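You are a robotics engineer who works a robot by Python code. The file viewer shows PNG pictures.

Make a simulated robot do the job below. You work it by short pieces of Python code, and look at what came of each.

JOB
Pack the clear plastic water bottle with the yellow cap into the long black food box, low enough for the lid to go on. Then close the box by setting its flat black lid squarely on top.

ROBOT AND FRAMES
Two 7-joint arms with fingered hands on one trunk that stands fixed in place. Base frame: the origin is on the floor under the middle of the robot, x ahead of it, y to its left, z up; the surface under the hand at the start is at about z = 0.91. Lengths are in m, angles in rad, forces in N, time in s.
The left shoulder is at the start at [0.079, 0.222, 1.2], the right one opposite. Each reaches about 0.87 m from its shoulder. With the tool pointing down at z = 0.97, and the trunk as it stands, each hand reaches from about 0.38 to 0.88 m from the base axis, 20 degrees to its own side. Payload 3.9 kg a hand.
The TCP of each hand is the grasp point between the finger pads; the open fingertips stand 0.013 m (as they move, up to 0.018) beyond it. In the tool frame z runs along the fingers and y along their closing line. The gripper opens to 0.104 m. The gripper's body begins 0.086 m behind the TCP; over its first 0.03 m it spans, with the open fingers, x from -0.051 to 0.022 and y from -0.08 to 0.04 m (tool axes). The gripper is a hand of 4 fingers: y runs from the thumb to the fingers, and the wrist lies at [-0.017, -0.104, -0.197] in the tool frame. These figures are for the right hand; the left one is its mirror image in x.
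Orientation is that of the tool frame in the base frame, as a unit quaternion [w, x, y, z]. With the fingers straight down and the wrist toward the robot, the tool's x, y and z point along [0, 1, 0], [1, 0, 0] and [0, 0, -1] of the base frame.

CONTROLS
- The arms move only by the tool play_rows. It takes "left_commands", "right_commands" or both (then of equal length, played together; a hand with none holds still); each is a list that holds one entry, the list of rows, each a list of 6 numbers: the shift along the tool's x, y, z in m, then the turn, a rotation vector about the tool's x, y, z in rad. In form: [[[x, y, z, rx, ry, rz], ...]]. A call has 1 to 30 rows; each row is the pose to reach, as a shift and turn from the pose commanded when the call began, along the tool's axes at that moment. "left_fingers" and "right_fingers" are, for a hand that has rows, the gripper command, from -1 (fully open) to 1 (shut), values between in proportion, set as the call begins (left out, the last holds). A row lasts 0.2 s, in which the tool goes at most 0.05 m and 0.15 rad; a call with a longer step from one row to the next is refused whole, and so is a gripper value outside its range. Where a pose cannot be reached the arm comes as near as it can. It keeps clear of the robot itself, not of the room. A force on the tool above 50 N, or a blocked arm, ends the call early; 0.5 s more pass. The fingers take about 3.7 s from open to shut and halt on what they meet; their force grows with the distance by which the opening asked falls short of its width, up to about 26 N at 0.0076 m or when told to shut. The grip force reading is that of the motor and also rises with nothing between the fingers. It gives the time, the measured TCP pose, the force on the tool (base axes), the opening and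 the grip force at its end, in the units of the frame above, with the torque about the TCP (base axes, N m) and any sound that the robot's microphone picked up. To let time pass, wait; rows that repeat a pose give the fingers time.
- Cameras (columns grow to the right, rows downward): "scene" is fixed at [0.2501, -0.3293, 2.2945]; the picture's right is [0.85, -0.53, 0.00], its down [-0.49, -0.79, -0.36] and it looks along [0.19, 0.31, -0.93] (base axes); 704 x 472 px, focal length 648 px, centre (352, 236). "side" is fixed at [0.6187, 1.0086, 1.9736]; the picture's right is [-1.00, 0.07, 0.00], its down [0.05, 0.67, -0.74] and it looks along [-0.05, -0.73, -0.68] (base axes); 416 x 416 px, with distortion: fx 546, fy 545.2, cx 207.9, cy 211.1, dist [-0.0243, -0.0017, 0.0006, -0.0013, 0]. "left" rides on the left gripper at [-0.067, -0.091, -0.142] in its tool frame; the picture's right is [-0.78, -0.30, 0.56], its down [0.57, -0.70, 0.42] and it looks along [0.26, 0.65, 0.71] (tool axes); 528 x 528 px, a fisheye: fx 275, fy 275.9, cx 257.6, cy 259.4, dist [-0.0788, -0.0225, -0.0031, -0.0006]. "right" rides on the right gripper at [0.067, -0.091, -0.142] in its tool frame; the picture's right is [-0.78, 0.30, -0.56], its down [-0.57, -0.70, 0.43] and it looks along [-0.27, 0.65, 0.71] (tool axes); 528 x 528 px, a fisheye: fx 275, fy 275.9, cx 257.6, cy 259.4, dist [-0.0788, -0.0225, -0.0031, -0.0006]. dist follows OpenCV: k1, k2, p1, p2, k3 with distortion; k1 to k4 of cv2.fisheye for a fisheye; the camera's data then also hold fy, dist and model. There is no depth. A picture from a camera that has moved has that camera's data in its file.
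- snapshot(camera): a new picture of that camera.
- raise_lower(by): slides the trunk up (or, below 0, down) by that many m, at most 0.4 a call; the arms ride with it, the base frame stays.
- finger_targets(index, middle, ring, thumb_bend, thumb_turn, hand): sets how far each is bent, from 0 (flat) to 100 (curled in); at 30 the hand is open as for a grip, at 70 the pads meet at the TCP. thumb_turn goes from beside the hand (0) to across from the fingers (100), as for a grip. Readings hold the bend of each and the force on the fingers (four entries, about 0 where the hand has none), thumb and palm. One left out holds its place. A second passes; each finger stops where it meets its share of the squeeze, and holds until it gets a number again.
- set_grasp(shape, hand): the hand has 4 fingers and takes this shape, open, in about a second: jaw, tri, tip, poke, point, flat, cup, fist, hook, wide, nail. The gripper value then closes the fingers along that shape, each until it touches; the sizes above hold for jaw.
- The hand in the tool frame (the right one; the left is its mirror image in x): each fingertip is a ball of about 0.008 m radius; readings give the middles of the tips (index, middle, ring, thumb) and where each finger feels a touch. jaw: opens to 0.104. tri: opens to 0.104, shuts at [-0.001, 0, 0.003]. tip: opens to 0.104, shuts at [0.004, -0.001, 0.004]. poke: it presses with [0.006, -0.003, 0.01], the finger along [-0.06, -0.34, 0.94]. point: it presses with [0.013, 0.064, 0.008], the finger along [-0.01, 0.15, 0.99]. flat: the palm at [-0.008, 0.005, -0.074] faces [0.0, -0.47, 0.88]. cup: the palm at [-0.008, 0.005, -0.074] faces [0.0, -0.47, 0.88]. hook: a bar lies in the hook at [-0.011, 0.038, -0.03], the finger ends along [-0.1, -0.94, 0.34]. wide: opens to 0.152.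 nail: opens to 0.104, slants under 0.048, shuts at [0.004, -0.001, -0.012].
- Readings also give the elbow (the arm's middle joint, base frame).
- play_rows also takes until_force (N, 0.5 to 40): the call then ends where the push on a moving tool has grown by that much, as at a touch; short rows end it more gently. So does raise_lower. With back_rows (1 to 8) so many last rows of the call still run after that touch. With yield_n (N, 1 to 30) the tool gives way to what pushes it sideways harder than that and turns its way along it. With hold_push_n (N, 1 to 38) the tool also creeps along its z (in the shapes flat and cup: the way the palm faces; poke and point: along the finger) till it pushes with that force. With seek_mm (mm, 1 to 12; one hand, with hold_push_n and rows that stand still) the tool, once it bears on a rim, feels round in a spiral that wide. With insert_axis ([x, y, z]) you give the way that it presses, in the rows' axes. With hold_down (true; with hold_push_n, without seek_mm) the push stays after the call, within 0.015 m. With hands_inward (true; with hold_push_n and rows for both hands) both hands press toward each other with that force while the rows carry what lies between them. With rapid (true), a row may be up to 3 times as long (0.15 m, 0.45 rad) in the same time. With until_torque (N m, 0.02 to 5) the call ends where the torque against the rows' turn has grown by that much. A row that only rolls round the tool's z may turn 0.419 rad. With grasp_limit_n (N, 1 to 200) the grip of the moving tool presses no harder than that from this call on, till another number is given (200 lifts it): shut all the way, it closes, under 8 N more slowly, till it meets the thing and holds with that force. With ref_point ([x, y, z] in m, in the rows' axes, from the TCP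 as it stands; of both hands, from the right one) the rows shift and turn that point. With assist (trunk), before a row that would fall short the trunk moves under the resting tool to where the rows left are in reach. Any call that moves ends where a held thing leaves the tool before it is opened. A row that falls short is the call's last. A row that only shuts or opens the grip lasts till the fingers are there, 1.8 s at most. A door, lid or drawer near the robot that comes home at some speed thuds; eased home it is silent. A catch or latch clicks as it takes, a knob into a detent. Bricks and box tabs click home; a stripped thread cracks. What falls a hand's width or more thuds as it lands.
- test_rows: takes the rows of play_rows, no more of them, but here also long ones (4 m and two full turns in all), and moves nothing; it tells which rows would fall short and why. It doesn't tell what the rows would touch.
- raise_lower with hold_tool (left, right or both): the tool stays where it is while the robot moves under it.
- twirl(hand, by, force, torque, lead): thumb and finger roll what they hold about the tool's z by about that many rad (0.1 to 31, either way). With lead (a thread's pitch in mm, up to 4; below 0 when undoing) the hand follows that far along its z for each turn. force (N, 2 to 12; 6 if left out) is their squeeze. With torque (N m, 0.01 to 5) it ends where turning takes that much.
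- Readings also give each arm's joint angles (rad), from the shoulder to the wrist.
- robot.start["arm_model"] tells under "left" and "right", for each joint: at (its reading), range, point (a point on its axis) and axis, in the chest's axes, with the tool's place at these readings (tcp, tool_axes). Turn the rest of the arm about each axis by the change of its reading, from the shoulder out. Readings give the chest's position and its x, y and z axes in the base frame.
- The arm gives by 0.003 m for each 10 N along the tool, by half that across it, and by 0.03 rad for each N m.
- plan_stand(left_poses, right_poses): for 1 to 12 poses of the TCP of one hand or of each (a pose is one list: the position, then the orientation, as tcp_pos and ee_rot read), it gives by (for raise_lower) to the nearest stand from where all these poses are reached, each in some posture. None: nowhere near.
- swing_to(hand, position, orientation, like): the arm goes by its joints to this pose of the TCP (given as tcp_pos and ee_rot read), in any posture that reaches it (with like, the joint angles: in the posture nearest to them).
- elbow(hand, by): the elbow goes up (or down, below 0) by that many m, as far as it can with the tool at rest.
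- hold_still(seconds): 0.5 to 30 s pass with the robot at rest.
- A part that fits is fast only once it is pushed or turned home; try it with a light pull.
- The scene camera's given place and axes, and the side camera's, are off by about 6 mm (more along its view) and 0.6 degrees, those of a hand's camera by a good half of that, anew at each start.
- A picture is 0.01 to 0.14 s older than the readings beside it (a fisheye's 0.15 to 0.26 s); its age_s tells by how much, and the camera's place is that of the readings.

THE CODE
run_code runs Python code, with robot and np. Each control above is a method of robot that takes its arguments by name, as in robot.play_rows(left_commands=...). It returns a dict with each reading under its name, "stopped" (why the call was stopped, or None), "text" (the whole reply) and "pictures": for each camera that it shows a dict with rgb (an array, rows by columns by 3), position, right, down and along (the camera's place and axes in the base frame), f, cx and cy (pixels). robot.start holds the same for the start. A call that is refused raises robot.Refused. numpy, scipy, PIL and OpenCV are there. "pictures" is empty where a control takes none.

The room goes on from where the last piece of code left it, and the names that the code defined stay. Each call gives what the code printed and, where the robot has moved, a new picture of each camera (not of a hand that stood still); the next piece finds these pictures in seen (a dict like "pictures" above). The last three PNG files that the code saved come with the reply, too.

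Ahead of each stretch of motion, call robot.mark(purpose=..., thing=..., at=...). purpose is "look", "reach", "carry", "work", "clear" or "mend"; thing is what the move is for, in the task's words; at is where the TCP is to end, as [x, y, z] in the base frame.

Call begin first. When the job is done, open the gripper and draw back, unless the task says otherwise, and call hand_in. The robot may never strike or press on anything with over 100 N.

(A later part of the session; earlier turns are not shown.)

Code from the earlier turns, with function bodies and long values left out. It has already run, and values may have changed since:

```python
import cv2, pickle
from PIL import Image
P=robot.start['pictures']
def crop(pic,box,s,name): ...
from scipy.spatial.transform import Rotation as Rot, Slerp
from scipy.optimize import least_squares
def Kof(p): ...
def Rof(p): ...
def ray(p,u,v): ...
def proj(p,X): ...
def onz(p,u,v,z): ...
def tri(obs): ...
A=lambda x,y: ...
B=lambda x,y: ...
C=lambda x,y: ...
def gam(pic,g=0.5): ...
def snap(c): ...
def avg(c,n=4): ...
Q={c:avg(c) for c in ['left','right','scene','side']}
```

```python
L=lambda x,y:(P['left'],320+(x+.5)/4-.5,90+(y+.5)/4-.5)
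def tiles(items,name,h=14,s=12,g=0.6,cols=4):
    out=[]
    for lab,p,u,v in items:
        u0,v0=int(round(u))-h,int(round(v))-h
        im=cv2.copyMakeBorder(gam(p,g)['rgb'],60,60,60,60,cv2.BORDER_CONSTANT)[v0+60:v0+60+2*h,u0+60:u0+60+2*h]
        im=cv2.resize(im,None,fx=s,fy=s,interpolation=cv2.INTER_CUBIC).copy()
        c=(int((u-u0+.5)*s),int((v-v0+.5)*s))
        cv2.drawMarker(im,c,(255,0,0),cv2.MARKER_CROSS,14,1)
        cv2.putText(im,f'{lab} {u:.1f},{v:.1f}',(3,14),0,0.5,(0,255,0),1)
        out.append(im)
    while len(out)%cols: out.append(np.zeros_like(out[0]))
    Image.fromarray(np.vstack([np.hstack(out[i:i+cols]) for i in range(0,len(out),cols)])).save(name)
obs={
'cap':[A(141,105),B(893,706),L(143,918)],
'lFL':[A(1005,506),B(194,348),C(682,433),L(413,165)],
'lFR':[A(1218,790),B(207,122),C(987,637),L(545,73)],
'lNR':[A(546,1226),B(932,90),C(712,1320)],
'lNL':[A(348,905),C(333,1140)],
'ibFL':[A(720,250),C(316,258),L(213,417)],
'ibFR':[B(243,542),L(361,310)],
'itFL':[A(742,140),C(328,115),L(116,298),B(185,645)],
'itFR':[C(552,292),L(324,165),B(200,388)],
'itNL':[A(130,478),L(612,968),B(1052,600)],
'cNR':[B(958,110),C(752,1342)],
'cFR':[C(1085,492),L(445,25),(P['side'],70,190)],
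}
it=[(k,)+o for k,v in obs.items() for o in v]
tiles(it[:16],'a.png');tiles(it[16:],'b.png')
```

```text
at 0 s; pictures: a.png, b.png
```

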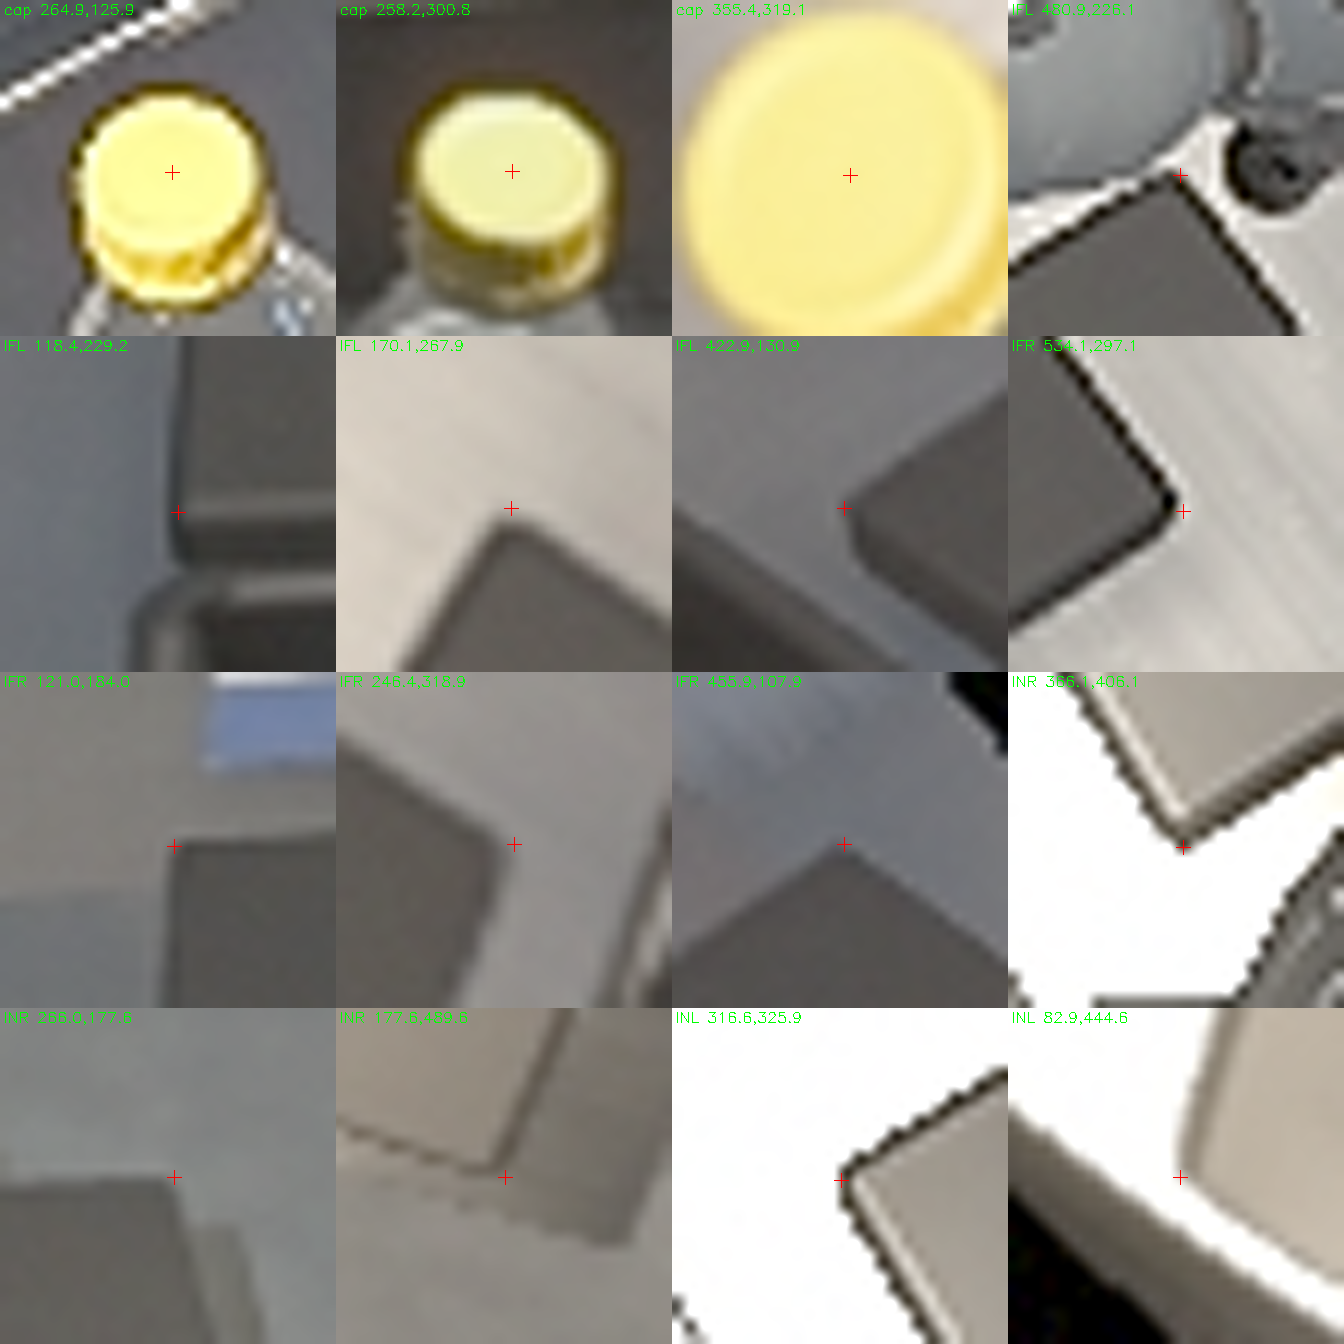

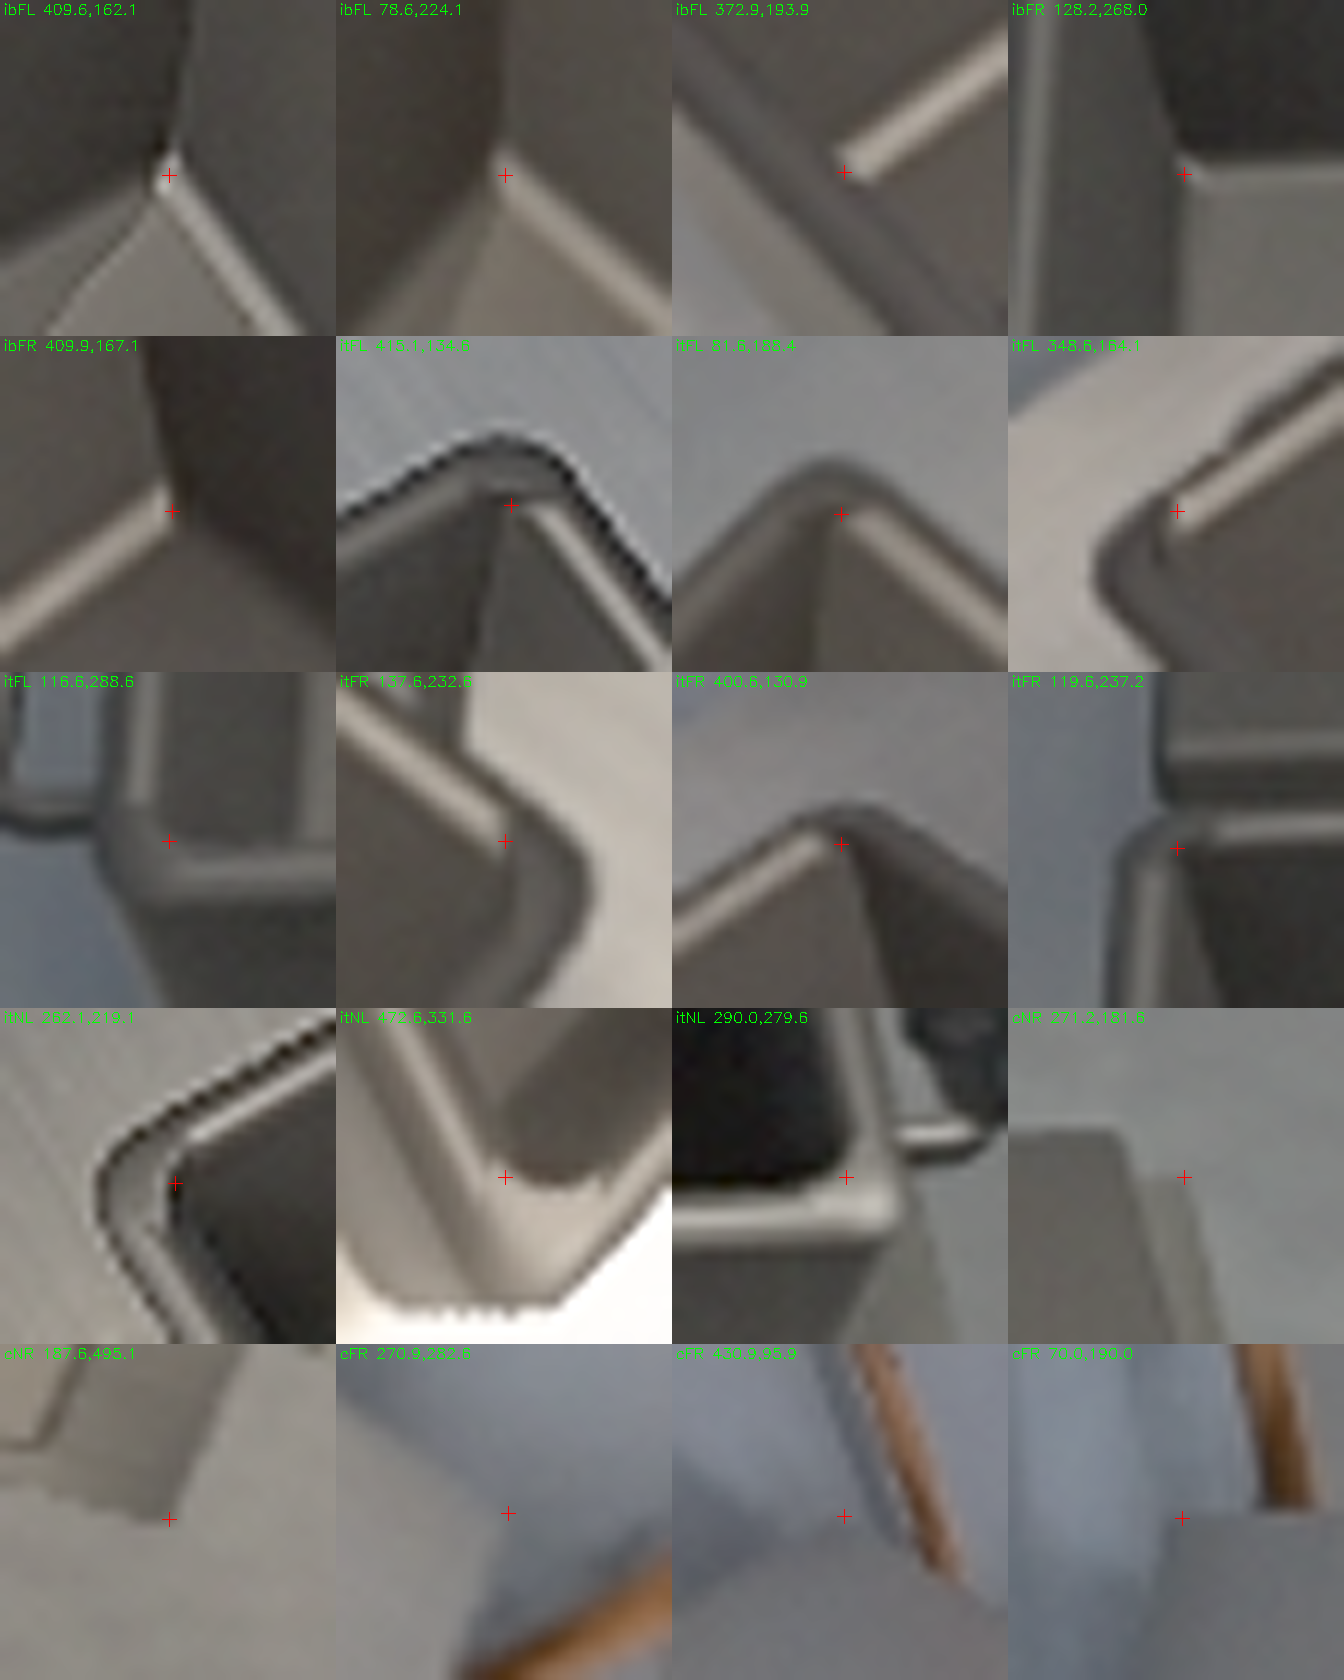

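```python
for k in P: P[k]['name']=k
cams=['scene','side','left','right']
CORR={c:np.zeros(6) for c in cams}
def cor(p,c=None,name=None):
    name=name or p['name']
    c=CORR[name] if c is None else c
    R=Rof(p); q=dict(p); q['position']=np.array(p['position'])+R@c[:3]
    R2=R@Rot.from_rotvec(c[3:]).as_matrix(); q['right'],q['down'],q['along']=R2.T; q['name']=name
    return q
S_,D_,L_,R_=P['scene'],P['side'],P['left'],P['right']
obs={
'cap':[(S_,264.9,125.9),(D_,258.2,300.4),(L_,354.5,318.8)],
'lFL':[(S_,480.5,225.5),(D_,118.0,229.0),(R_,170.0,268.2),(L_,422.9,130.9)],
'lFR':[(S_,534.1,296.3),(D_,121,184),(R_,245.6,319),(L_,455.9,107.9)],
'lNR':[(S_,366.1,404.8),(D_,266,177.4),(R_,177.3,489.3)],
'lNL':[(S_,316.4,325.3),(R_,83.2,444.6)],
'ibFL':[(S_,409.6,162.1),(R_,78.2,223.8)],
'ibFR':[(D_,128.4,268),(L_,409.9,166.3)],
'itFL':[(S_,414.6,133.5),(R_,80.8,187.7),(D_,116,289.5)],
'itFR':[(L_,400.4,130.0),(D_,119.2,236.4)],
'cNR':[(D_,271.2,181.6),(R_,187.6,495.3)],
'cFR':[(R_,271,283.5),(L_,431,97.3),(D_,69.2,189.8)],
}
known=[]
def BA(obs,known=[]):
    keys=list(obs); X0=np.array([tri([(cor(p),u,v) for p,u,v in obs[k]])[0] for k in keys])
    def res(x):
        cs={c:x[6*i:6*i+6] for i,c in enumerate(cams)}; X=x[24:].reshape(-1,3); r=[]
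        for c in cams:
            s=1 if c in('scene','side') else .55
            r+=list(cs[c][:3]/(s*np.array([.004,.004,.007])))+list(cs[c][3:]/(s*0.007))
        for k,Xi in zip(keys,X):
            for p,u,v in obs[k]: r+=list((proj(cor(p,cs[p['name']]),Xi)[0]-[u,v])/0.6)
        for p,u,v,Xi,sg in known: r+=list((proj(cor(p,cs[p['name']]),Xi)[0]-[u,v])/sg)
        return np.array(r)
    s=least_squares(res,np.r_[np.concatenate([CORR[c] for c in cams]),X0.ravel()])
    cov=np.linalg.inv(s.jac.T@s.jac); sd=np.sqrt(np.diag(cov))
    for i,c in enumerate(cams): CORR[c]=s.x[6*i:6*i+6]; print(c,CORR[c])
    out={}
    for j,k in enumerate(keys):
        X=s.x[24+3*j:27+3*j]; out[k]=X
        print(k,X,sd[24+3*j:27+3*j],[round(float(np.linalg.norm(proj(cor(p),X)[0]-[u,v])),1) for p,u,v in obs[k]])
    return out
X=BA(obs)
def q2R(q): return Rot.from_quat([q[1],q[2],q[3],q[0]]).as_matrix()
def R2q(R):
    q=Rot.from_matrix(R).as_quat(); return [q[3],q[0],q[1],q[2]]
def tips(r,h): return np.array(r[h+'_tcp_pos'])+np.array(r[h+'_fingertips'])@q2R(r[h+'_ee_rot']).T
def over(p,lines,box,s,name,g=0.7,pts=None):
    x0,y0,x1,y1=box; pc=cor(p)
    im=cv2.resize(gam(p,g)['rgb'][y0:y1,x0:x1],None,fx=s,fy=s,interpolation=cv2.INTER_CUBIC).copy()
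    cols=[(255,0,0),(0,255,0),(0,160,255),(255,255,0),(255,0,255)]
    for i,l in enumerate(lines):
        l=np.array(l,float); d=np.concatenate([np.linspace(a,b,12) for a,b in zip(l[:-1],l[1:])])
        uv=(proj(pc,d)-[x0,y0]+.5)*s-.5
        cv2.polylines(im,[np.clip(uv,-9000,9000).round().astype(np.int32)],False,cols[i%5],1,cv2.LINE_AA)
    if pts is not None:
        for u in (proj(pc,pts)-[x0,y0]+.5)*s-.5: cv2.drawMarker(im,(int(u[0]),int(u[1])),(255,0,255),cv2.MARKER_CROSS,10,1)
    Image.fromarray(im).save(name)
circ=lambda x,y,z,r:[[x+r*np.cos(t),y+r*np.sin(t),z] for t in np.linspace(0,2*np.pi,25)]
bx,by,bz=X['cap']
ls=[circ(bx,by,z,0.033) for z in (0.92,0.99,1.06)]
T=np.vstack([tips(robot.start,'left'),tips(robot.start,'right')])
over(D_,ls,(130,60,330,400),4,'a.png',pts=T)
over(S_,ls,(190,30,520,250),4,'b.png',pts=T)
over(L_,ls,(200,200,420,430),5,'c.png',pts=T)
```

```text
scene [ 0.0029  0.0013  0.0018 -0.003   0.0067  0.0019]
side [-0.0013 -0.0015  0.002   0.0039 -0.0007 -0.0023]
left [-0.0017  0.0007 -0.0012  0.0008 -0.0038 -0.0061]
right [-0.0004  0.0011  0.0008 -0.0046  0.0005  0.0021]
cap [0.475  0.3469 1.1303] [0.0023 0.002  0.0036] [0.2, 0.2, 0.2]
lFL [ 0.7816 -0.0318  0.9754] [0.0034 0.0025 0.0042] [0.3, 0.4, 0.5, 0.1]
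lFR [ 0.783  -0.2218  0.9731] [0.0035 0.0031 0.0045] [0.2, 0.3, 0.4, 0.6]
lNR [ 0.3632 -0.2216  0.9752] [0.0027 0.003  0.0051] [0.2, 0.1, 0.2]
lNL [ 0.3625 -0.0321  0.9745] [0.0026 0.0024 0.0065] [0.3, 0.3]
ibFL [0.7563 0.2009 0.9238] [0.0106 0.0101 0.0242] [0.3, 0.3]
ibFR [0.7563 0.0636 0.9304] [0.0037 0.0035 0.0053] [0.5, 0.4]
itFL [0.7686 0.2137 1.0263] [0.0032 0.0023 0.0038] [0.2, 0.3, 0.1]
itFR [0.7687 0.0517 1.0308] [0.0036 0.0033 0.0043] [0.3, 0.3]
cNR [ 0.334  -0.2764  0.9129] [0.0035 0.005  0.0076] [0.1, 0.1]
cFR [ 0.9489 -0.2785  0.9129] [0.0048 0.0043 0.0055] [0.8, 0.9, 0.3]
at 0 s; pictures: a.png, b.png, c.png
```

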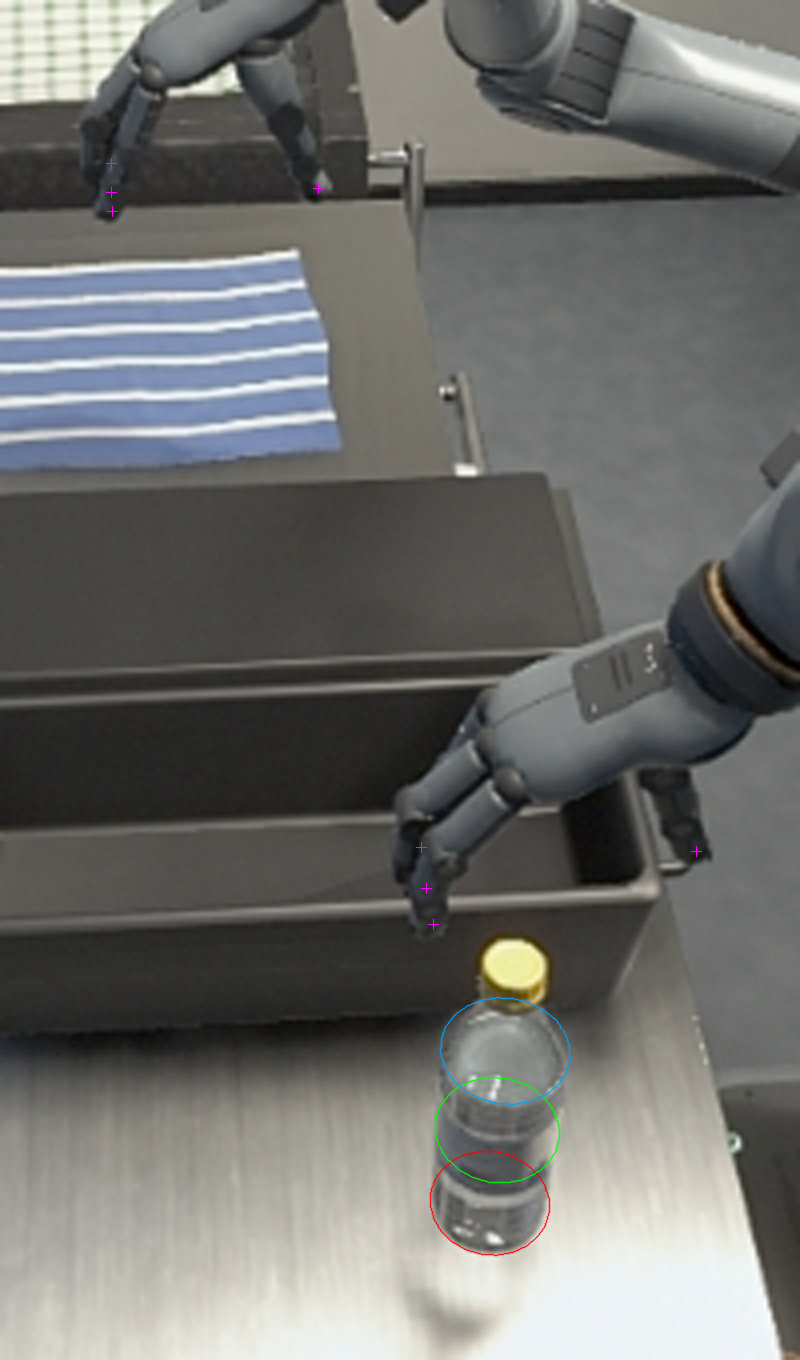

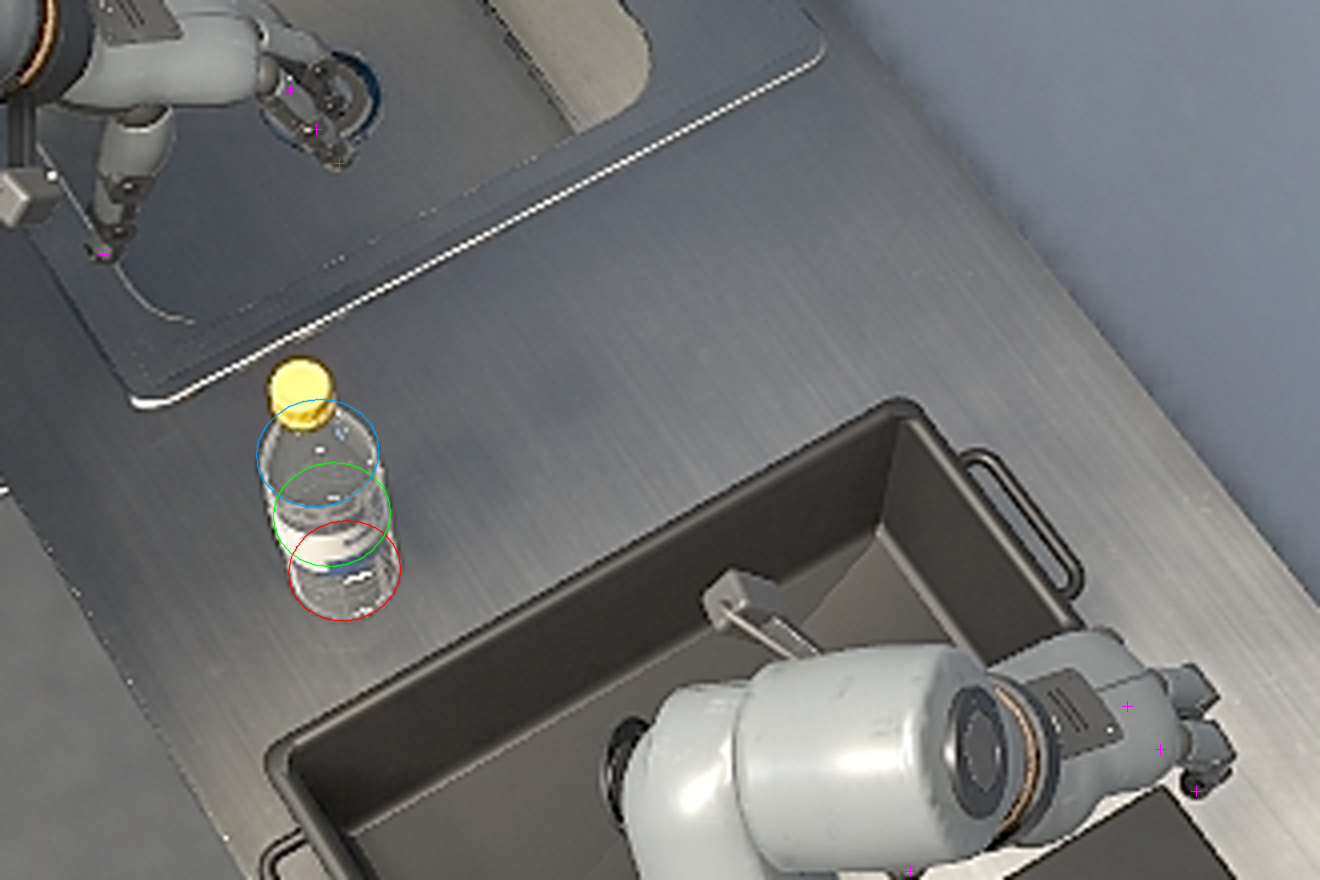

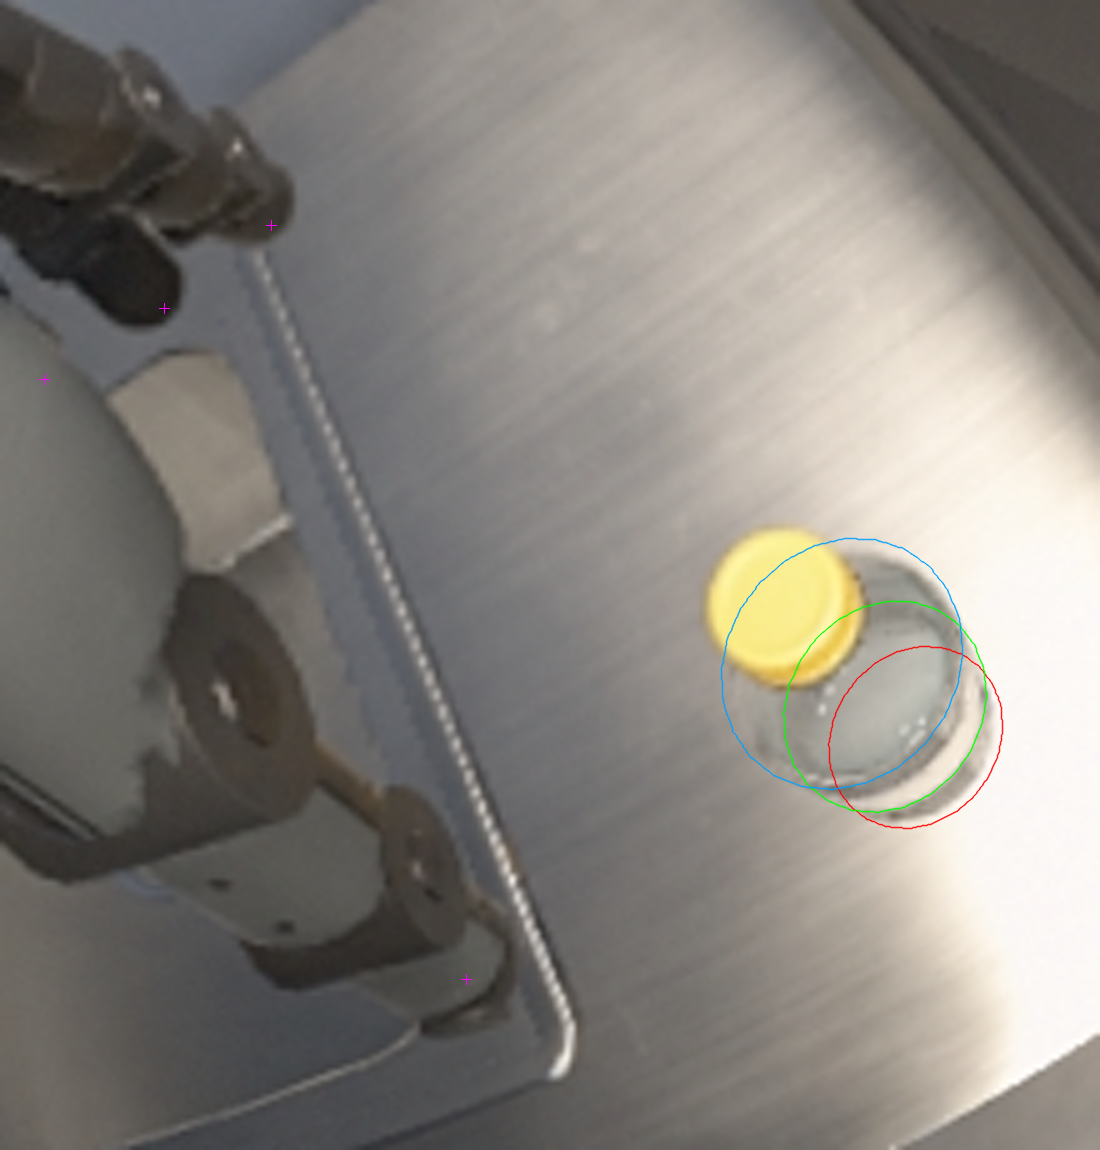

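```python
AM=robot.start['arm_model']
def fk(h,q,cz=1.1979):
    m=AM[h]; R=np.eye(3); t=np.zeros(3); pts=[]
    for i in range(7):
        p=np.array(m['point'][i]); a=np.array(m['axis'][i]); pts.append(R@p+t)
        Ri=Rot.from_rotvec(a*(q[i]-m['at'][i])).as_matrix()
        t=t+R@(p-Ri@p); R=R@Ri
    o=np.array([0,0,cz])
    return R@np.array(m['tcp'])+t+o, R@np.array(m['tool_axes']).T, np.array(pts)+o
def ik(h,p,R,q0,cz=1.1979,w=0.004):
    rg=np.array(AM[h]['range']); mid=rg.mean(1); hw=(rg[:,1]-rg[:,0])/2
    def f(q):
        pp,RR,_=fk(h,q,cz)
        return np.r_[pp-p,0.3*Rot.from_matrix(RR.T@R).as_rotvec(),w*(q-q0),0.003*((q-mid)/hw)**3]
    s=least_squares(f,np.clip(q0,rg[:,0]+1e-3,rg[:,1]-1e-3),bounds=(rg[:,0],rg[:,1]))
    return s.x,np.linalg.norm(s.fun[:6])
def Rxz(x,z):
    z=np.array(z,float);z/=np.linalg.norm(z);x=np.array(x,float);x-=z*(x@z);x/=np.linalg.norm(x)
    return np.stack([x,np.cross(z,x),z],1)
def Rg(phi,tilt=0):
    a,t=np.radians([phi,tilt]); return Rxz([0,0,-1],[np.cos(a)*np.cos(t),np.sin(a)*np.cos(t),-np.sin(t)])
def follow(h,q,poses,cz=1.1979,n=6):
    p0,R0,_=fk(h,q,cz)
    for p,R in poses:
        sl=Slerp([0,1],Rot.from_matrix([R0,R])); em=0
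        for s in np.linspace(0,1,n+1)[1:]:
            q,e=ik(h,p0+(np.array(p)-p0)*s,sl(s).as_matrix(),q,cz); em=max(em,e)
        print('  ',q.round(2),round(em,4),'elbow',fk(h,q,cz)[2][3].round(2),'wrist',fk(h,q,cz)[2][5].round(2)); p0,R0=np.array(p),R
    return q
qL=np.array(robot.start['left_joint angles']); qR=np.array(robot.start['right_joint angles'])
Rplace=Rxz([1,0,0],[0,0,-1])
for cz in (1.198,1.35,1.45):
  for phi in (-45,-70):
    print(cz,phi)
    R=Rg(phi); g=np.array([.475,.347,1.01])
    follow('left',qL,[(g-0.1*R[:,2],R),(g,R),(g+[0,0,.12],R),([.56,.133,1.13],Rplace),([.56,.133,.955],Rplace)],cz)
```

```text
1.198 -45
   [-0.47 -0.02  0.78  2.34  1.58 -0.93  0.54] 0.0001 elbow [-0.05  0.23  0.93] wrist [0.19 0.48 0.99]
   [-0.49  0.12  0.38  2.37  1.23 -0.58  0.76] 0.0001 elbow [-0.05  0.26  0.94] wrist [0.26 0.41 0.99]
   [-0.61  0.66  0.36  2.51  0.65 -0.33  1.76] 0.0005 elbow [-0.07  0.4   1.01] wrist [0.26 0.41 1.11]
   [ 1.03  0.88 -0.39  1.71  1.78 -1.69 -0.59] 0.0003 elbow [0.31 0.39 1.15] wrist [0.58 0.24 1.33]
   [ 0.84  0.97 -0.69  1.76  1.73 -1.31 -0.79] 0.0 elbow [0.28 0.42 1.12] wrist [0.58 0.24 1.15]
1.198 -70
   [-0.22  0.38  0.84  1.87  1.9  -1.3   0.42] 0.0001 elbow [0.02 0.35 0.94] wrist [0.28 0.59 0.99]
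   [-0.27  0.29  0.61  2.09  1.75 -1.09  0.49] 0.0 elbow [0.01 0.32 0.93] wrist [0.31 0.5  0.99]
   [-0.23  0.47  0.69  2.27  1.72 -1.03  0.85] 0.0 elbow [0.02 0.37 0.95] wrist [0.31 0.5  1.11]
   [ 1.02  0.86 -0.37  1.71  1.77 -1.7  -0.59] 0.0001 elbow [0.31 0.39 1.15] wrist [0.58 0.24 1.33]
   [ 0.83  0.97 -0.68  1.76  1.72 -1.32 -0.79] 0.0 elbow [0.28 0.42 1.12] wrist [0.58 0.24 1.15]
1.35 -45
   [-0.42 -0.06  0.75  1.91  1.8  -0.98  0.03] 0.0001 elbow [-0.03  0.22  1.08] wrist [0.19 0.48 0.99]
   [-0.45  0.06  0.41  1.95  1.79 -0.62  0.02] 0.0 elbow [-0.04  0.25  1.08] wrist [0.26 0.41 0.99]
   [-0.56  0.25  0.32  2.3   1.39 -0.43  0.65] 0.0001 elbow [-0.07  0.29  1.1 ] wrist [0.26 0.41 1.11]
   [ 0.72  0.77 -0.41  1.76  1.54 -1.56 -0.75] 0.0001 elbow [0.28 0.39 1.22] wrist [0.58 0.24 1.33]
   [ 0.63  0.75 -0.7   1.55  1.5  -1.22 -1.  ] 0.0 elbow [0.26 0.38 1.19] wrist [0.58 0.24 1.15]
1.35 -70
   [-0.14  0.33  0.77  1.43  1.91 -1.38 -0.  ] 0.0001 elbow [0.05 0.34 1.08] wrist [0.28 0.59 0.99]
   [-0.21  0.2   0.57  1.67  1.84 -1.17  0.04] 0.0 elbow [0.03 0.3  1.07] wrist [0.31 0.5  0.99]
   [-0.29  0.3   0.57  2.01  1.81 -1.06  0.38] 0.0 elbow [0.   0.32 1.08] wrist [0.31 0.5  1.11]
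   [ 0.71  0.76 -0.4   1.76  1.53 -1.57 -0.75] 0.0 elbow [0.28 0.39 1.22] wrist [0.58 0.24 1.33]
   [ 0.63  0.74 -0.7   1.55  1.49 -1.22 -1.  ] 0.0 elbow [0.26 0.38 1.19] wrist [0.58 0.24 1.15]
1.45 -45
   [-0.28 -0.02  0.81  1.5   1.9  -1.09 -0.29] 0.0001 elbow [0.01 0.24 1.17] wrist [0.19 0.48 0.99]
   [-0.28 -0.01  0.55  1.54  1.96 -0.82 -0.35] 0.0 elbow [0.01 0.23 1.17] wrist [0.26 0.41 0.99]
   [-0.5   0.16  0.35  2.01  1.83 -0.52  0.08] 0.0 elbow [-0.05  0.27  1.19] wrist [0.26 0.41 1.11]
   [ 0.59  0.67 -0.46  1.67  1.4  -1.46 -0.9 ] 0.0001 elbow [0.26 0.37 1.28] wrist [0.58 0.24 1.33]
   [ 0.58  0.56 -0.7   1.26  1.4  -1.15 -1.22] 0.0 elbow [0.26 0.34 1.25] wrist [0.58 0.24 1.15]
1.45 -70
   [ 0.04  0.41  0.78  0.89  1.88 -1.49 -0.35] 0.0002 elbow [0.1  0.36 1.19] wrist [0.28 0.59 0.99]
   [-0.06  0.21  0.62  1.22  1.86 -1.28 -0.28] 0.0 elbow [0.08 0.3  1.17] wrist [0.31 0.5  0.99]
   [-0.24  0.23  0.55  1.73  1.86 -1.13  0.09] 0.0 elbow [0.02 0.3  1.18] wrist [0.31 0.5  1.11]
   [ 0.58  0.65 -0.44  1.67  1.38 -1.48 -0.91] 0.0 elbow [0.25 0.37 1.27] wrist [0.58 0.24 1.33]
   [ 0.57  0.55 -0.69  1.26  1.39 -1.16 -1.22] 0.0 elbow [0.25 0.34 1.25] wrist [0.58 0.24 1.15]
at 0 s; pictures: none, as the robot has not moved
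```

```python
def Rflat(n,f=(0,0,-1)):
    n=np.array(n,float);f=np.array(f,float);c,s=0.8821,0.4711
    y=c*f-s*n; z=s*f+c*n; return np.stack([np.cross(y,z),y,z],1)
RLf,RRf=Rflat([0,-1,0]),Rflat([0,1,0])
tipL=np.array([.011,.105,-.02]);tipR=np.array([-.011,.105,-.02])
for cz in (1.198,1.32,1.45):
    print(cz)
    R=Rg(-60); g=np.array([.475,.347,1.01])
    q=follow('left',qL,[(g-0.1*R[:,2],R),(g,R),(g+[0,0,.12],R),([.56,.133,1.13],Rplace),([.56,.133,.955],Rplace),([.56,.133,1.1],Rplace)],cz)
    print(' lid L')
    follow('left',q,[(np.array(p)-RLf@tipL,RLf) for p in ([.572,0,1.1],[.572,-.024,.965],[.572,-.024,1.06],[.572,.236,1.06])],cz,n=12)
    print(' lid R')
    follow('right',qR,[(np.array(p)-RRf@tipR,RRf) for p in ([.572,-.25,1.1],[.572,-.23,.965],[.572,-.23,1.06],[.572,.03,1.06])],cz,n=12)
```

```text
1.198
   [-0.31  0.21  0.86  2.07  1.78 -1.17  0.48] 0.0001 elbow [-0.01  0.3   0.93] wrist [0.24 0.55 0.99]
   [-0.36  0.2   0.56  2.22  1.6  -0.91  0.56] 0.0 elbow [-0.01  0.29  0.93] wrist [0.29 0.46 0.99]
   [-0.31  0.4   0.63  2.41  1.48 -0.87  0.99] 0.0001 elbow [-0.    0.35  0.95] wrist [0.29 0.47 1.11]
   [ 1.01  0.86 -0.36  1.71  1.76 -1.71 -0.59] 0.0001 elbow [0.32 0.39 1.15] wrist [0.58 0.24 1.33]
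   [ 0.83  0.96 -0.68  1.76  1.72 -1.32 -0.79] 0.0 elbow [0.28 0.42 1.11] wrist [0.58 0.24 1.15]
   [ 1.11  1.07 -0.65  1.74  1.95 -1.46 -0.67] 0.0 elbow [0.3  0.42 1.19] wrist [0.58 0.24 1.3 ]
 lid L
   [ 1.72  0.86 -1.18  1.59  2.04 -1.36  2.71] 0.0 elbow [0.35 0.32 1.31] wrist [0.57 0.06 1.37]
   [ 1.66  0.79 -1.44  1.67  1.96 -1.05  2.7 ] 0.0 elbow [0.36 0.31 1.28] wrist [0.57 0.03 1.23]
   [ 1.8   0.82 -1.38  1.6   2.1  -1.2   2.69] 0.0 elbow [0.35 0.31 1.32] wrist [0.57 0.03 1.33]
   [ 1.61  1.39 -1.3   1.72  2.21 -1.4   2.25] 0.0 elbow [0.25 0.44 1.3 ] wrist [0.57 0.29 1.33]
 lid R
   [ 1.66  1.4  -1.27  1.66  2.24 -1.5   2.25] 0.0 elbow [ 0.25 -0.44  1.31] wrist [ 0.57 -0.31  1.37]
   [ 1.41  1.36 -1.29  1.8   2.08 -1.23  2.24] 0.0 elbow [ 0.26 -0.45  1.27] wrist [ 0.57 -0.29  1.23]
   [ 1.53  1.37 -1.2   1.73  2.17 -1.42  2.29] 0.0 elbow [ 0.25 -0.45  1.29] wrist [ 0.57 -0.29  1.33]
   [ 1.78  0.8  -1.34  1.59  2.07 -1.22  2.71] 0.0 elbow [ 0.35 -0.31  1.31] wrist [ 0.57 -0.03  1.33]
1.32
   [-0.27  0.16  0.8   1.75  1.84 -1.22  0.12] 0.0001 elbow [0.01 0.29 1.04] wrist [0.24 0.55 0.99]
   [-0.33  0.12  0.53  1.9   1.76 -0.96  0.14] 0.0 elbow [-0.    0.27  1.04] wrist [0.29 0.46 0.99]
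   [-0.4   0.28  0.52  2.21  1.66 -0.83  0.55] 0.0 elbow [-0.03  0.31  1.06] wrist [0.29 0.46 1.11]
   [ 0.76  0.79 -0.39  1.77  1.58 -1.59 -0.71] 0.0001 elbow [0.28 0.39 1.2 ] wrist [0.58 0.24 1.33]
   [ 0.66  0.79 -0.7   1.61  1.53 -1.24 -0.95] 0.0 elbow [0.26 0.39 1.17] wrist [0.58 0.24 1.15]
   [ 0.85  0.97 -0.65  1.77  1.74 -1.35 -0.77] 0.0 elbow [0.28 0.42 1.24] wrist [0.58 0.24 1.3 ]
 lid L
   [ 1.72  0.93 -1.56  2.05  1.57 -0.87 -3.  ] 0.09 elbow [0.34 0.34 1.42] wrist [0.48 0.03 1.35]
   [ 1.94  0.61 -2.18  1.88  1.57 -0.26 -3.  ] 0.088 elbow [0.36 0.25 1.45] wrist [0.5  0.03 1.21]
   [ 1.83  0.83 -1.78  1.99  1.57 -0.66 -3.  ] 0.0795 elbow [0.35 0.31 1.44] wrist [0.48 0.02 1.31]
   [ 2.17  1.21 -2.57  2.23  1.19 -0.19 -3.  ] 0.1358 elbow [0.26 0.4  1.5 ] wrist [0.46 0.23 1.26]
 lid R
   [ 1.36  1.39 -1.22  1.78  2.09 -1.29  2.21] 0.0 elbow [ 0.25 -0.46  1.39] wrist [ 0.57 -0.31  1.37]
   [ 1.13  1.24 -1.26  1.76  1.88 -1.08  2.2 ] 0.0 elbow [ 0.27 -0.45  1.33] wrist [ 0.57 -0.29  1.23]
   [ 1.23  1.32 -1.14  1.81  1.98 -1.25  2.26] 0.0 elbow [ 0.26 -0.45  1.36] wrist [ 0.57 -0.29  1.33]
   [ 1.51  0.74 -1.33  1.66  1.8  -1.1   2.74] 0.0 elbow [ 0.36 -0.31  1.36] wrist [ 0.57 -0.03  1.33]
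1.45
   [-0.11  0.22  0.82  1.2   1.88 -1.33 -0.28] 0.0001 elbow [0.05 0.31 1.17] wrist [0.24 0.55 0.99]
   [-0.15  0.09  0.63  1.38  1.86 -1.12 -0.27] 0.0 elbow [0.05 0.27 1.16] wrist [0.29 0.46 0.99]
   [-0.34  0.17  0.5   1.86  1.82 -0.92  0.1 ] 0.0 elbow [-0.01  0.28  1.18] wrist [0.29 0.46 1.11]
   [ 0.58  0.65 -0.44  1.67  1.38 -1.48 -0.91] 0.0001 elbow [0.25 0.37 1.27] wrist [0.58 0.24 1.33]
   [ 0.57  0.55 -0.68  1.26  1.39 -1.16 -1.22] 0.0 elbow [0.25 0.34 1.25] wrist [0.58 0.24 1.15]
   [ 0.65  0.79 -0.65  1.63  1.52 -1.28 -0.93] 0.0 elbow [0.26 0.39 1.3 ] wrist [0.58 0.24 1.3 ]
 lid L
   [ 2.01  0.64 -2.26  1.93  1.56 -0.18 -3.  ] 0.0656 elbow [0.35 0.25 1.6 ] wrist [0.5  0.05 1.35]
   [ 1.79  0.33 -2.39  1.61  1.57 -0.01 -3.  ] 0.0634 elbow [0.38 0.19 1.51] wrist [0.51 0.04 1.22]
   [ 1.92  0.53 -2.25  1.82  1.57 -0.17 -3.  ] 0.0578 elbow [0.36 0.23 1.57] wrist [0.5  0.03 1.31]
   [ 1.37  1.18 -1.85  1.38 -0.79  0.9  -1.51] 0.0584 elbow [0.29 0.43 1.48] wrist [0.57 0.29 1.33]
 lid R
   [ 1.08  1.27 -1.18  1.75  1.89 -1.13  2.16] 0.0 elbow [ 0.26 -0.46  1.45] wrist [ 0.57 -0.31  1.37]
   [ 0.88  1.02 -1.2   1.55  1.69 -0.99  2.1 ] 0.0 elbow [ 0.27 -0.43  1.37] wrist [ 0.57 -0.29  1.23]
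   [ 0.93  1.16 -1.08  1.72  1.74 -1.13  2.2 ] 0.0 elbow [ 0.26 -0.45  1.41] wrist [ 0.57 -0.29  1.33]
   [ 1.12  0.58 -1.2   1.56  1.44 -1.12  2.69] 0.0 elbow [ 0.35 -0.3   1.37] wrist [ 0.57 -0.03  1.33]
at 0 s; pictures: none, as the robot has not moved
```

```python
from scipy.interpolate import CubicSpline, PchipInterpolator
from scipy.spatial.transform import RotationSpline
last=robot.start
def pose(h,r=None):
    r=r or last; return np.array(r[h+'_tcp_pos']),q2R(r[h+'_ee_rot'])
def path(wps,n=None,v=0.04,w=0.125,ease=True):
    ps=np.array([p for p,R in wps],float); Rs=Rot.from_matrix([R for p,R in wps])
    d=[max(np.linalg.norm(ps[i+1]-ps[i])/v,(Rs[i].inv()*Rs[i+1]).magnitude()/w,1e-3) for i in range(len(ps)-1)]
    t=np.r_[0,np.cumsum(d)]; cs=PchipInterpolator(t,ps); rs=Slerp(t,Rs)
    tt=np.linspace(0,t[-1],600); pp=cs(tt); rr=rs(tt)
    c=np.r_[0,np.cumsum(np.maximum(np.linalg.norm(np.diff(pp,axis=0),axis=1)/v,(rr[:-1].inv()*rr[1:]).magnitude()/w)+1e-9)]
    if n is None: n=int(np.ceil(c[-1]))+(2 if ease else 0)
    sp=np.ones(n)
    if ease and n>=4: sp[0]=sp[-1]=.35; sp[1]=sp[-2]=.75
    s=np.cumsum(sp)/sp.sum()*c[-1]; ti=np.clip(np.interp(s,c,tt),0,t[-1])
    return [(cs(x),rs(x).as_matrix()) for x in ti]
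def rows(base,poses):
    p0,R0=base
    return [[float(x) for x in np.r_[R0.T@(p-p0),Rot.from_matrix(R0.T@R).as_rotvec()]] for p,R in poses]
def show(r,hs=('left','right')):
    print('t',r['time_s'],'stopped',r['stopped'])
    for h in hs:
        print(h,{k[len(h)+1:]:(np.array(v).tolist() if not isinstance(v,(str,dict,list)) else v) for k,v in r.items() if k.startswith(h+'_')})
    print([l for l in r['text'].split('\n') if not l.startswith(('left_','right_','time_s','chest axes'))])
def play(**kw):
    global last
    last=robot.play_rows(**kw); return last
G=np.array([.475,.347,1.015]); RG=Rg(-60,3)
p0,R0=pose('left'); sl=Slerp([0,1],Rot.from_matrix([R0,RG]))
pa=path([(p0,R0),([.435,.43,1.16],sl(.6).as_matrix()),(G-0.085*RG[:,2]+[0,0,.02],RG),(G-0.04*RG[:,2],RG),(G,RG)],v=0.03)
hp=np.array([[-.012,.06,.004],[.011,.06,.004],[.035,.06,0],[0,-.06,0],[.035,.062,-.04],[-.012,.062,-.04],[0,-.05,-.04],[0,-.03,-.08],[.04,0,-.074],[-.02,0,-.074]])
for p,R in pa:
    W=p+hp@R.T; dr=np.hypot(W[:,0]-.475,W[:,1]-.347)-.033; dz=np.maximum(W[:,2]-1.13,0)
    print(p.round(3),round(float((np.hypot(np.maximum(dr,0),dz)).min()-.008),3))
print(len(pa)); print(robot.test_rows(left_commands=[rows(pose('left'),pa)])['text'])
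```

```text
[0.465 0.389 1.251] 0.113
[0.461 0.396 1.246] 0.11
[0.455 0.405 1.237] 0.106
[0.45  0.413 1.227] 0.1
[0.445 0.419 1.215] 0.093
[0.441 0.424 1.201] 0.086
[0.438 0.427 1.187] 0.078
[0.436 0.43  1.172] 0.071
[0.435 0.43  1.155] 0.065
[0.434 0.43  1.134] 0.058
[0.433 0.428 1.109] 0.058
[0.433 0.427 1.082] 0.059
[0.433 0.424 1.058] 0.06
[0.433 0.42  1.038] 0.059
[0.444 0.399 1.022] 0.041
[0.459 0.375 1.016] 0.025
[0.47  0.356 1.015] 0.019
[0.475 0.347 1.015] 0.019
18
every row is in reach
left fingertips at the last pose, as now bent (base frame): [[0.528, 0.373, 1.028], [0.529, 0.374, 1.005], [0.526, 0.378, 0.981], [0.424, 0.316, 1.016]]
at 0 s; pictures: scene, side
```

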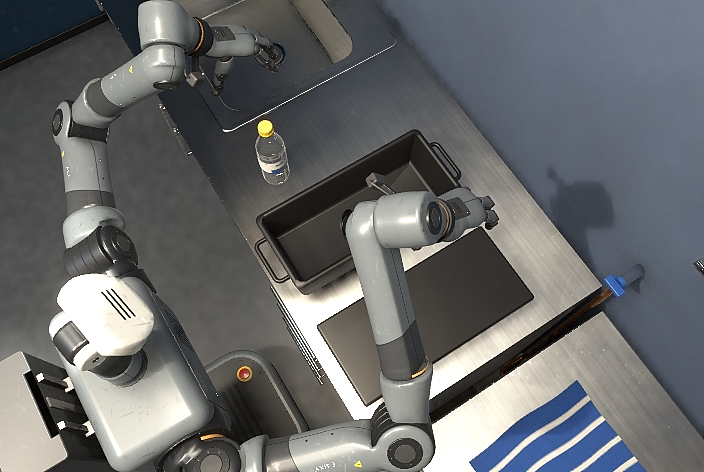

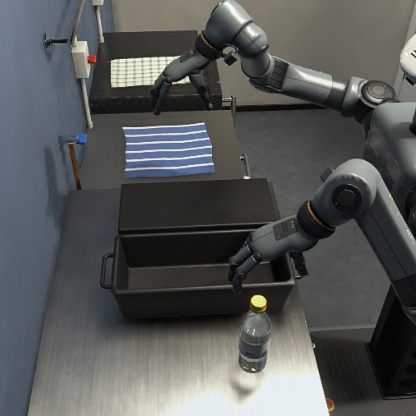

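```python
pa=path([(p0,R0),([.435,.43,1.16],sl(.6).as_matrix()),(G-0.085*RG[:,2]+[0,0,.02],RG),(G-0.04*RG[:,2],RG),(G,RG)],v=0.022,w=0.12)
robot.mark(purpose='reach',thing='clear plastic water bottle with the yellow cap',at=G.tolist())
r=play(left_commands=[rows(pose('left'),pa)]); show(r,['left'])
```

```text
t 4.4 stopped None
left {'tcp_pos': [0.4773, 0.3465, 1.0152], 'ee_rot': [0.597, 0.363, 0.628, -0.343], 'ft_force': [0.1, -0.9, -0.1], 'ft_torque': [0.0, -0.03, -0.01], 'width': 0.1035, 'grip_force': 0.0, 'shape': 'jaw', 'bend': [30.0, 30.0, 30.0, 30.0, 98.0], 'finger forces': [0.0, 0.0, 0.0, 0.0, 0.0, 0.0], 'fingertips': [[-0.012, 0.0597, 0.0036], [0.0109, 0.0598, 0.004], [0.0346, 0.0594, -0.0001], [0.0007, -0.0601, 0.0009]], 'joint angles': [-0.349, 0.209, 0.559, 2.255, 1.522, -0.925, 0.609], 'elbow': [-0.0117, 0.2952, 0.9274]}
["left joints allow a turn about the tool's z of: [3.316, -2.967]", 'trunk travel left (down, up): [-0.651, 0.289]', 'chest position: [0.0005, 0.0002, 1.1976]']
at 4 s; pictures: scene, left, side
```

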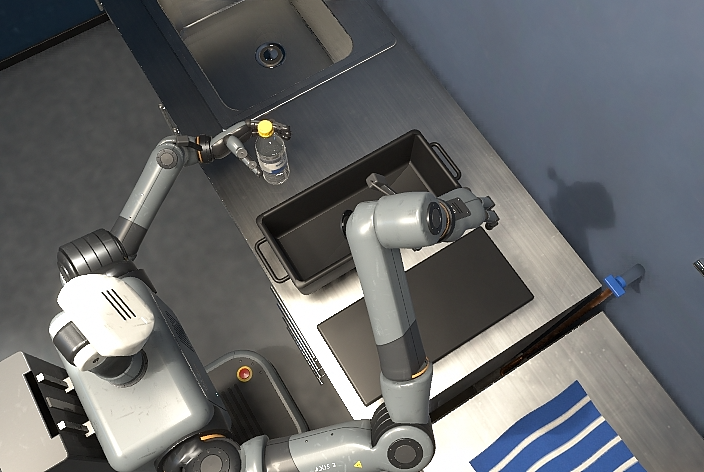

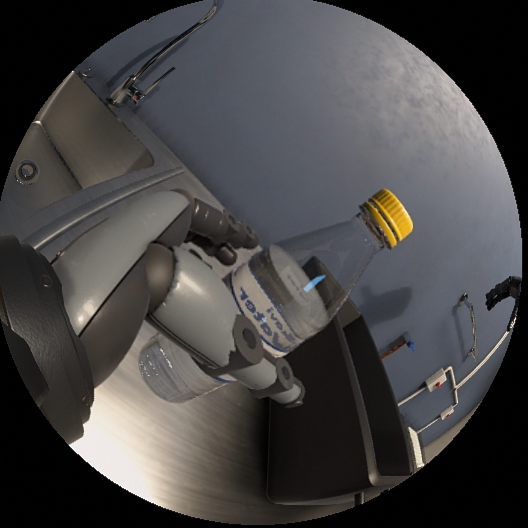

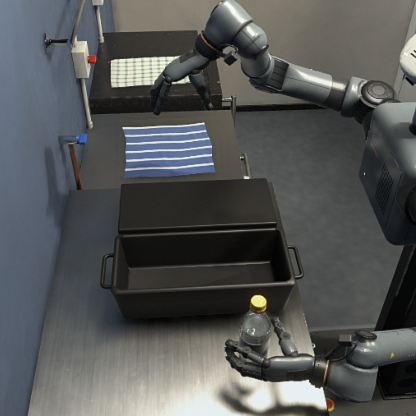

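```python
def keep():
    d={k:dict(v) for k,v in seen.items()}
    for k in d: d[k]['name']=k
    return d
S1=keep(); r1=last
ls=[circ(bx,by,z,0.032) for z in (0.92,0.99,1.03)]+[circ(bx,by,1.13,.016)]
rect=lambda x0,x1,y0,y1,z:[[x0,y0,z],[x1,y0,z],[x1,y1,z],[x0,y1,z],[x0,y0,z]]
over(S1['left'],ls+[rect(.362,.782,.038,.228,1.03),rect(.362,.782,.038,.228,.912)],(120,170,440,520),4,'a.png',pts=tips(last,'left'))
over(S1['scene'],ls,(190,90,320,200),8,'b.png',pts=tips(last,'left'))
```

```text
at 4 s; pictures: a.png, b.png
```

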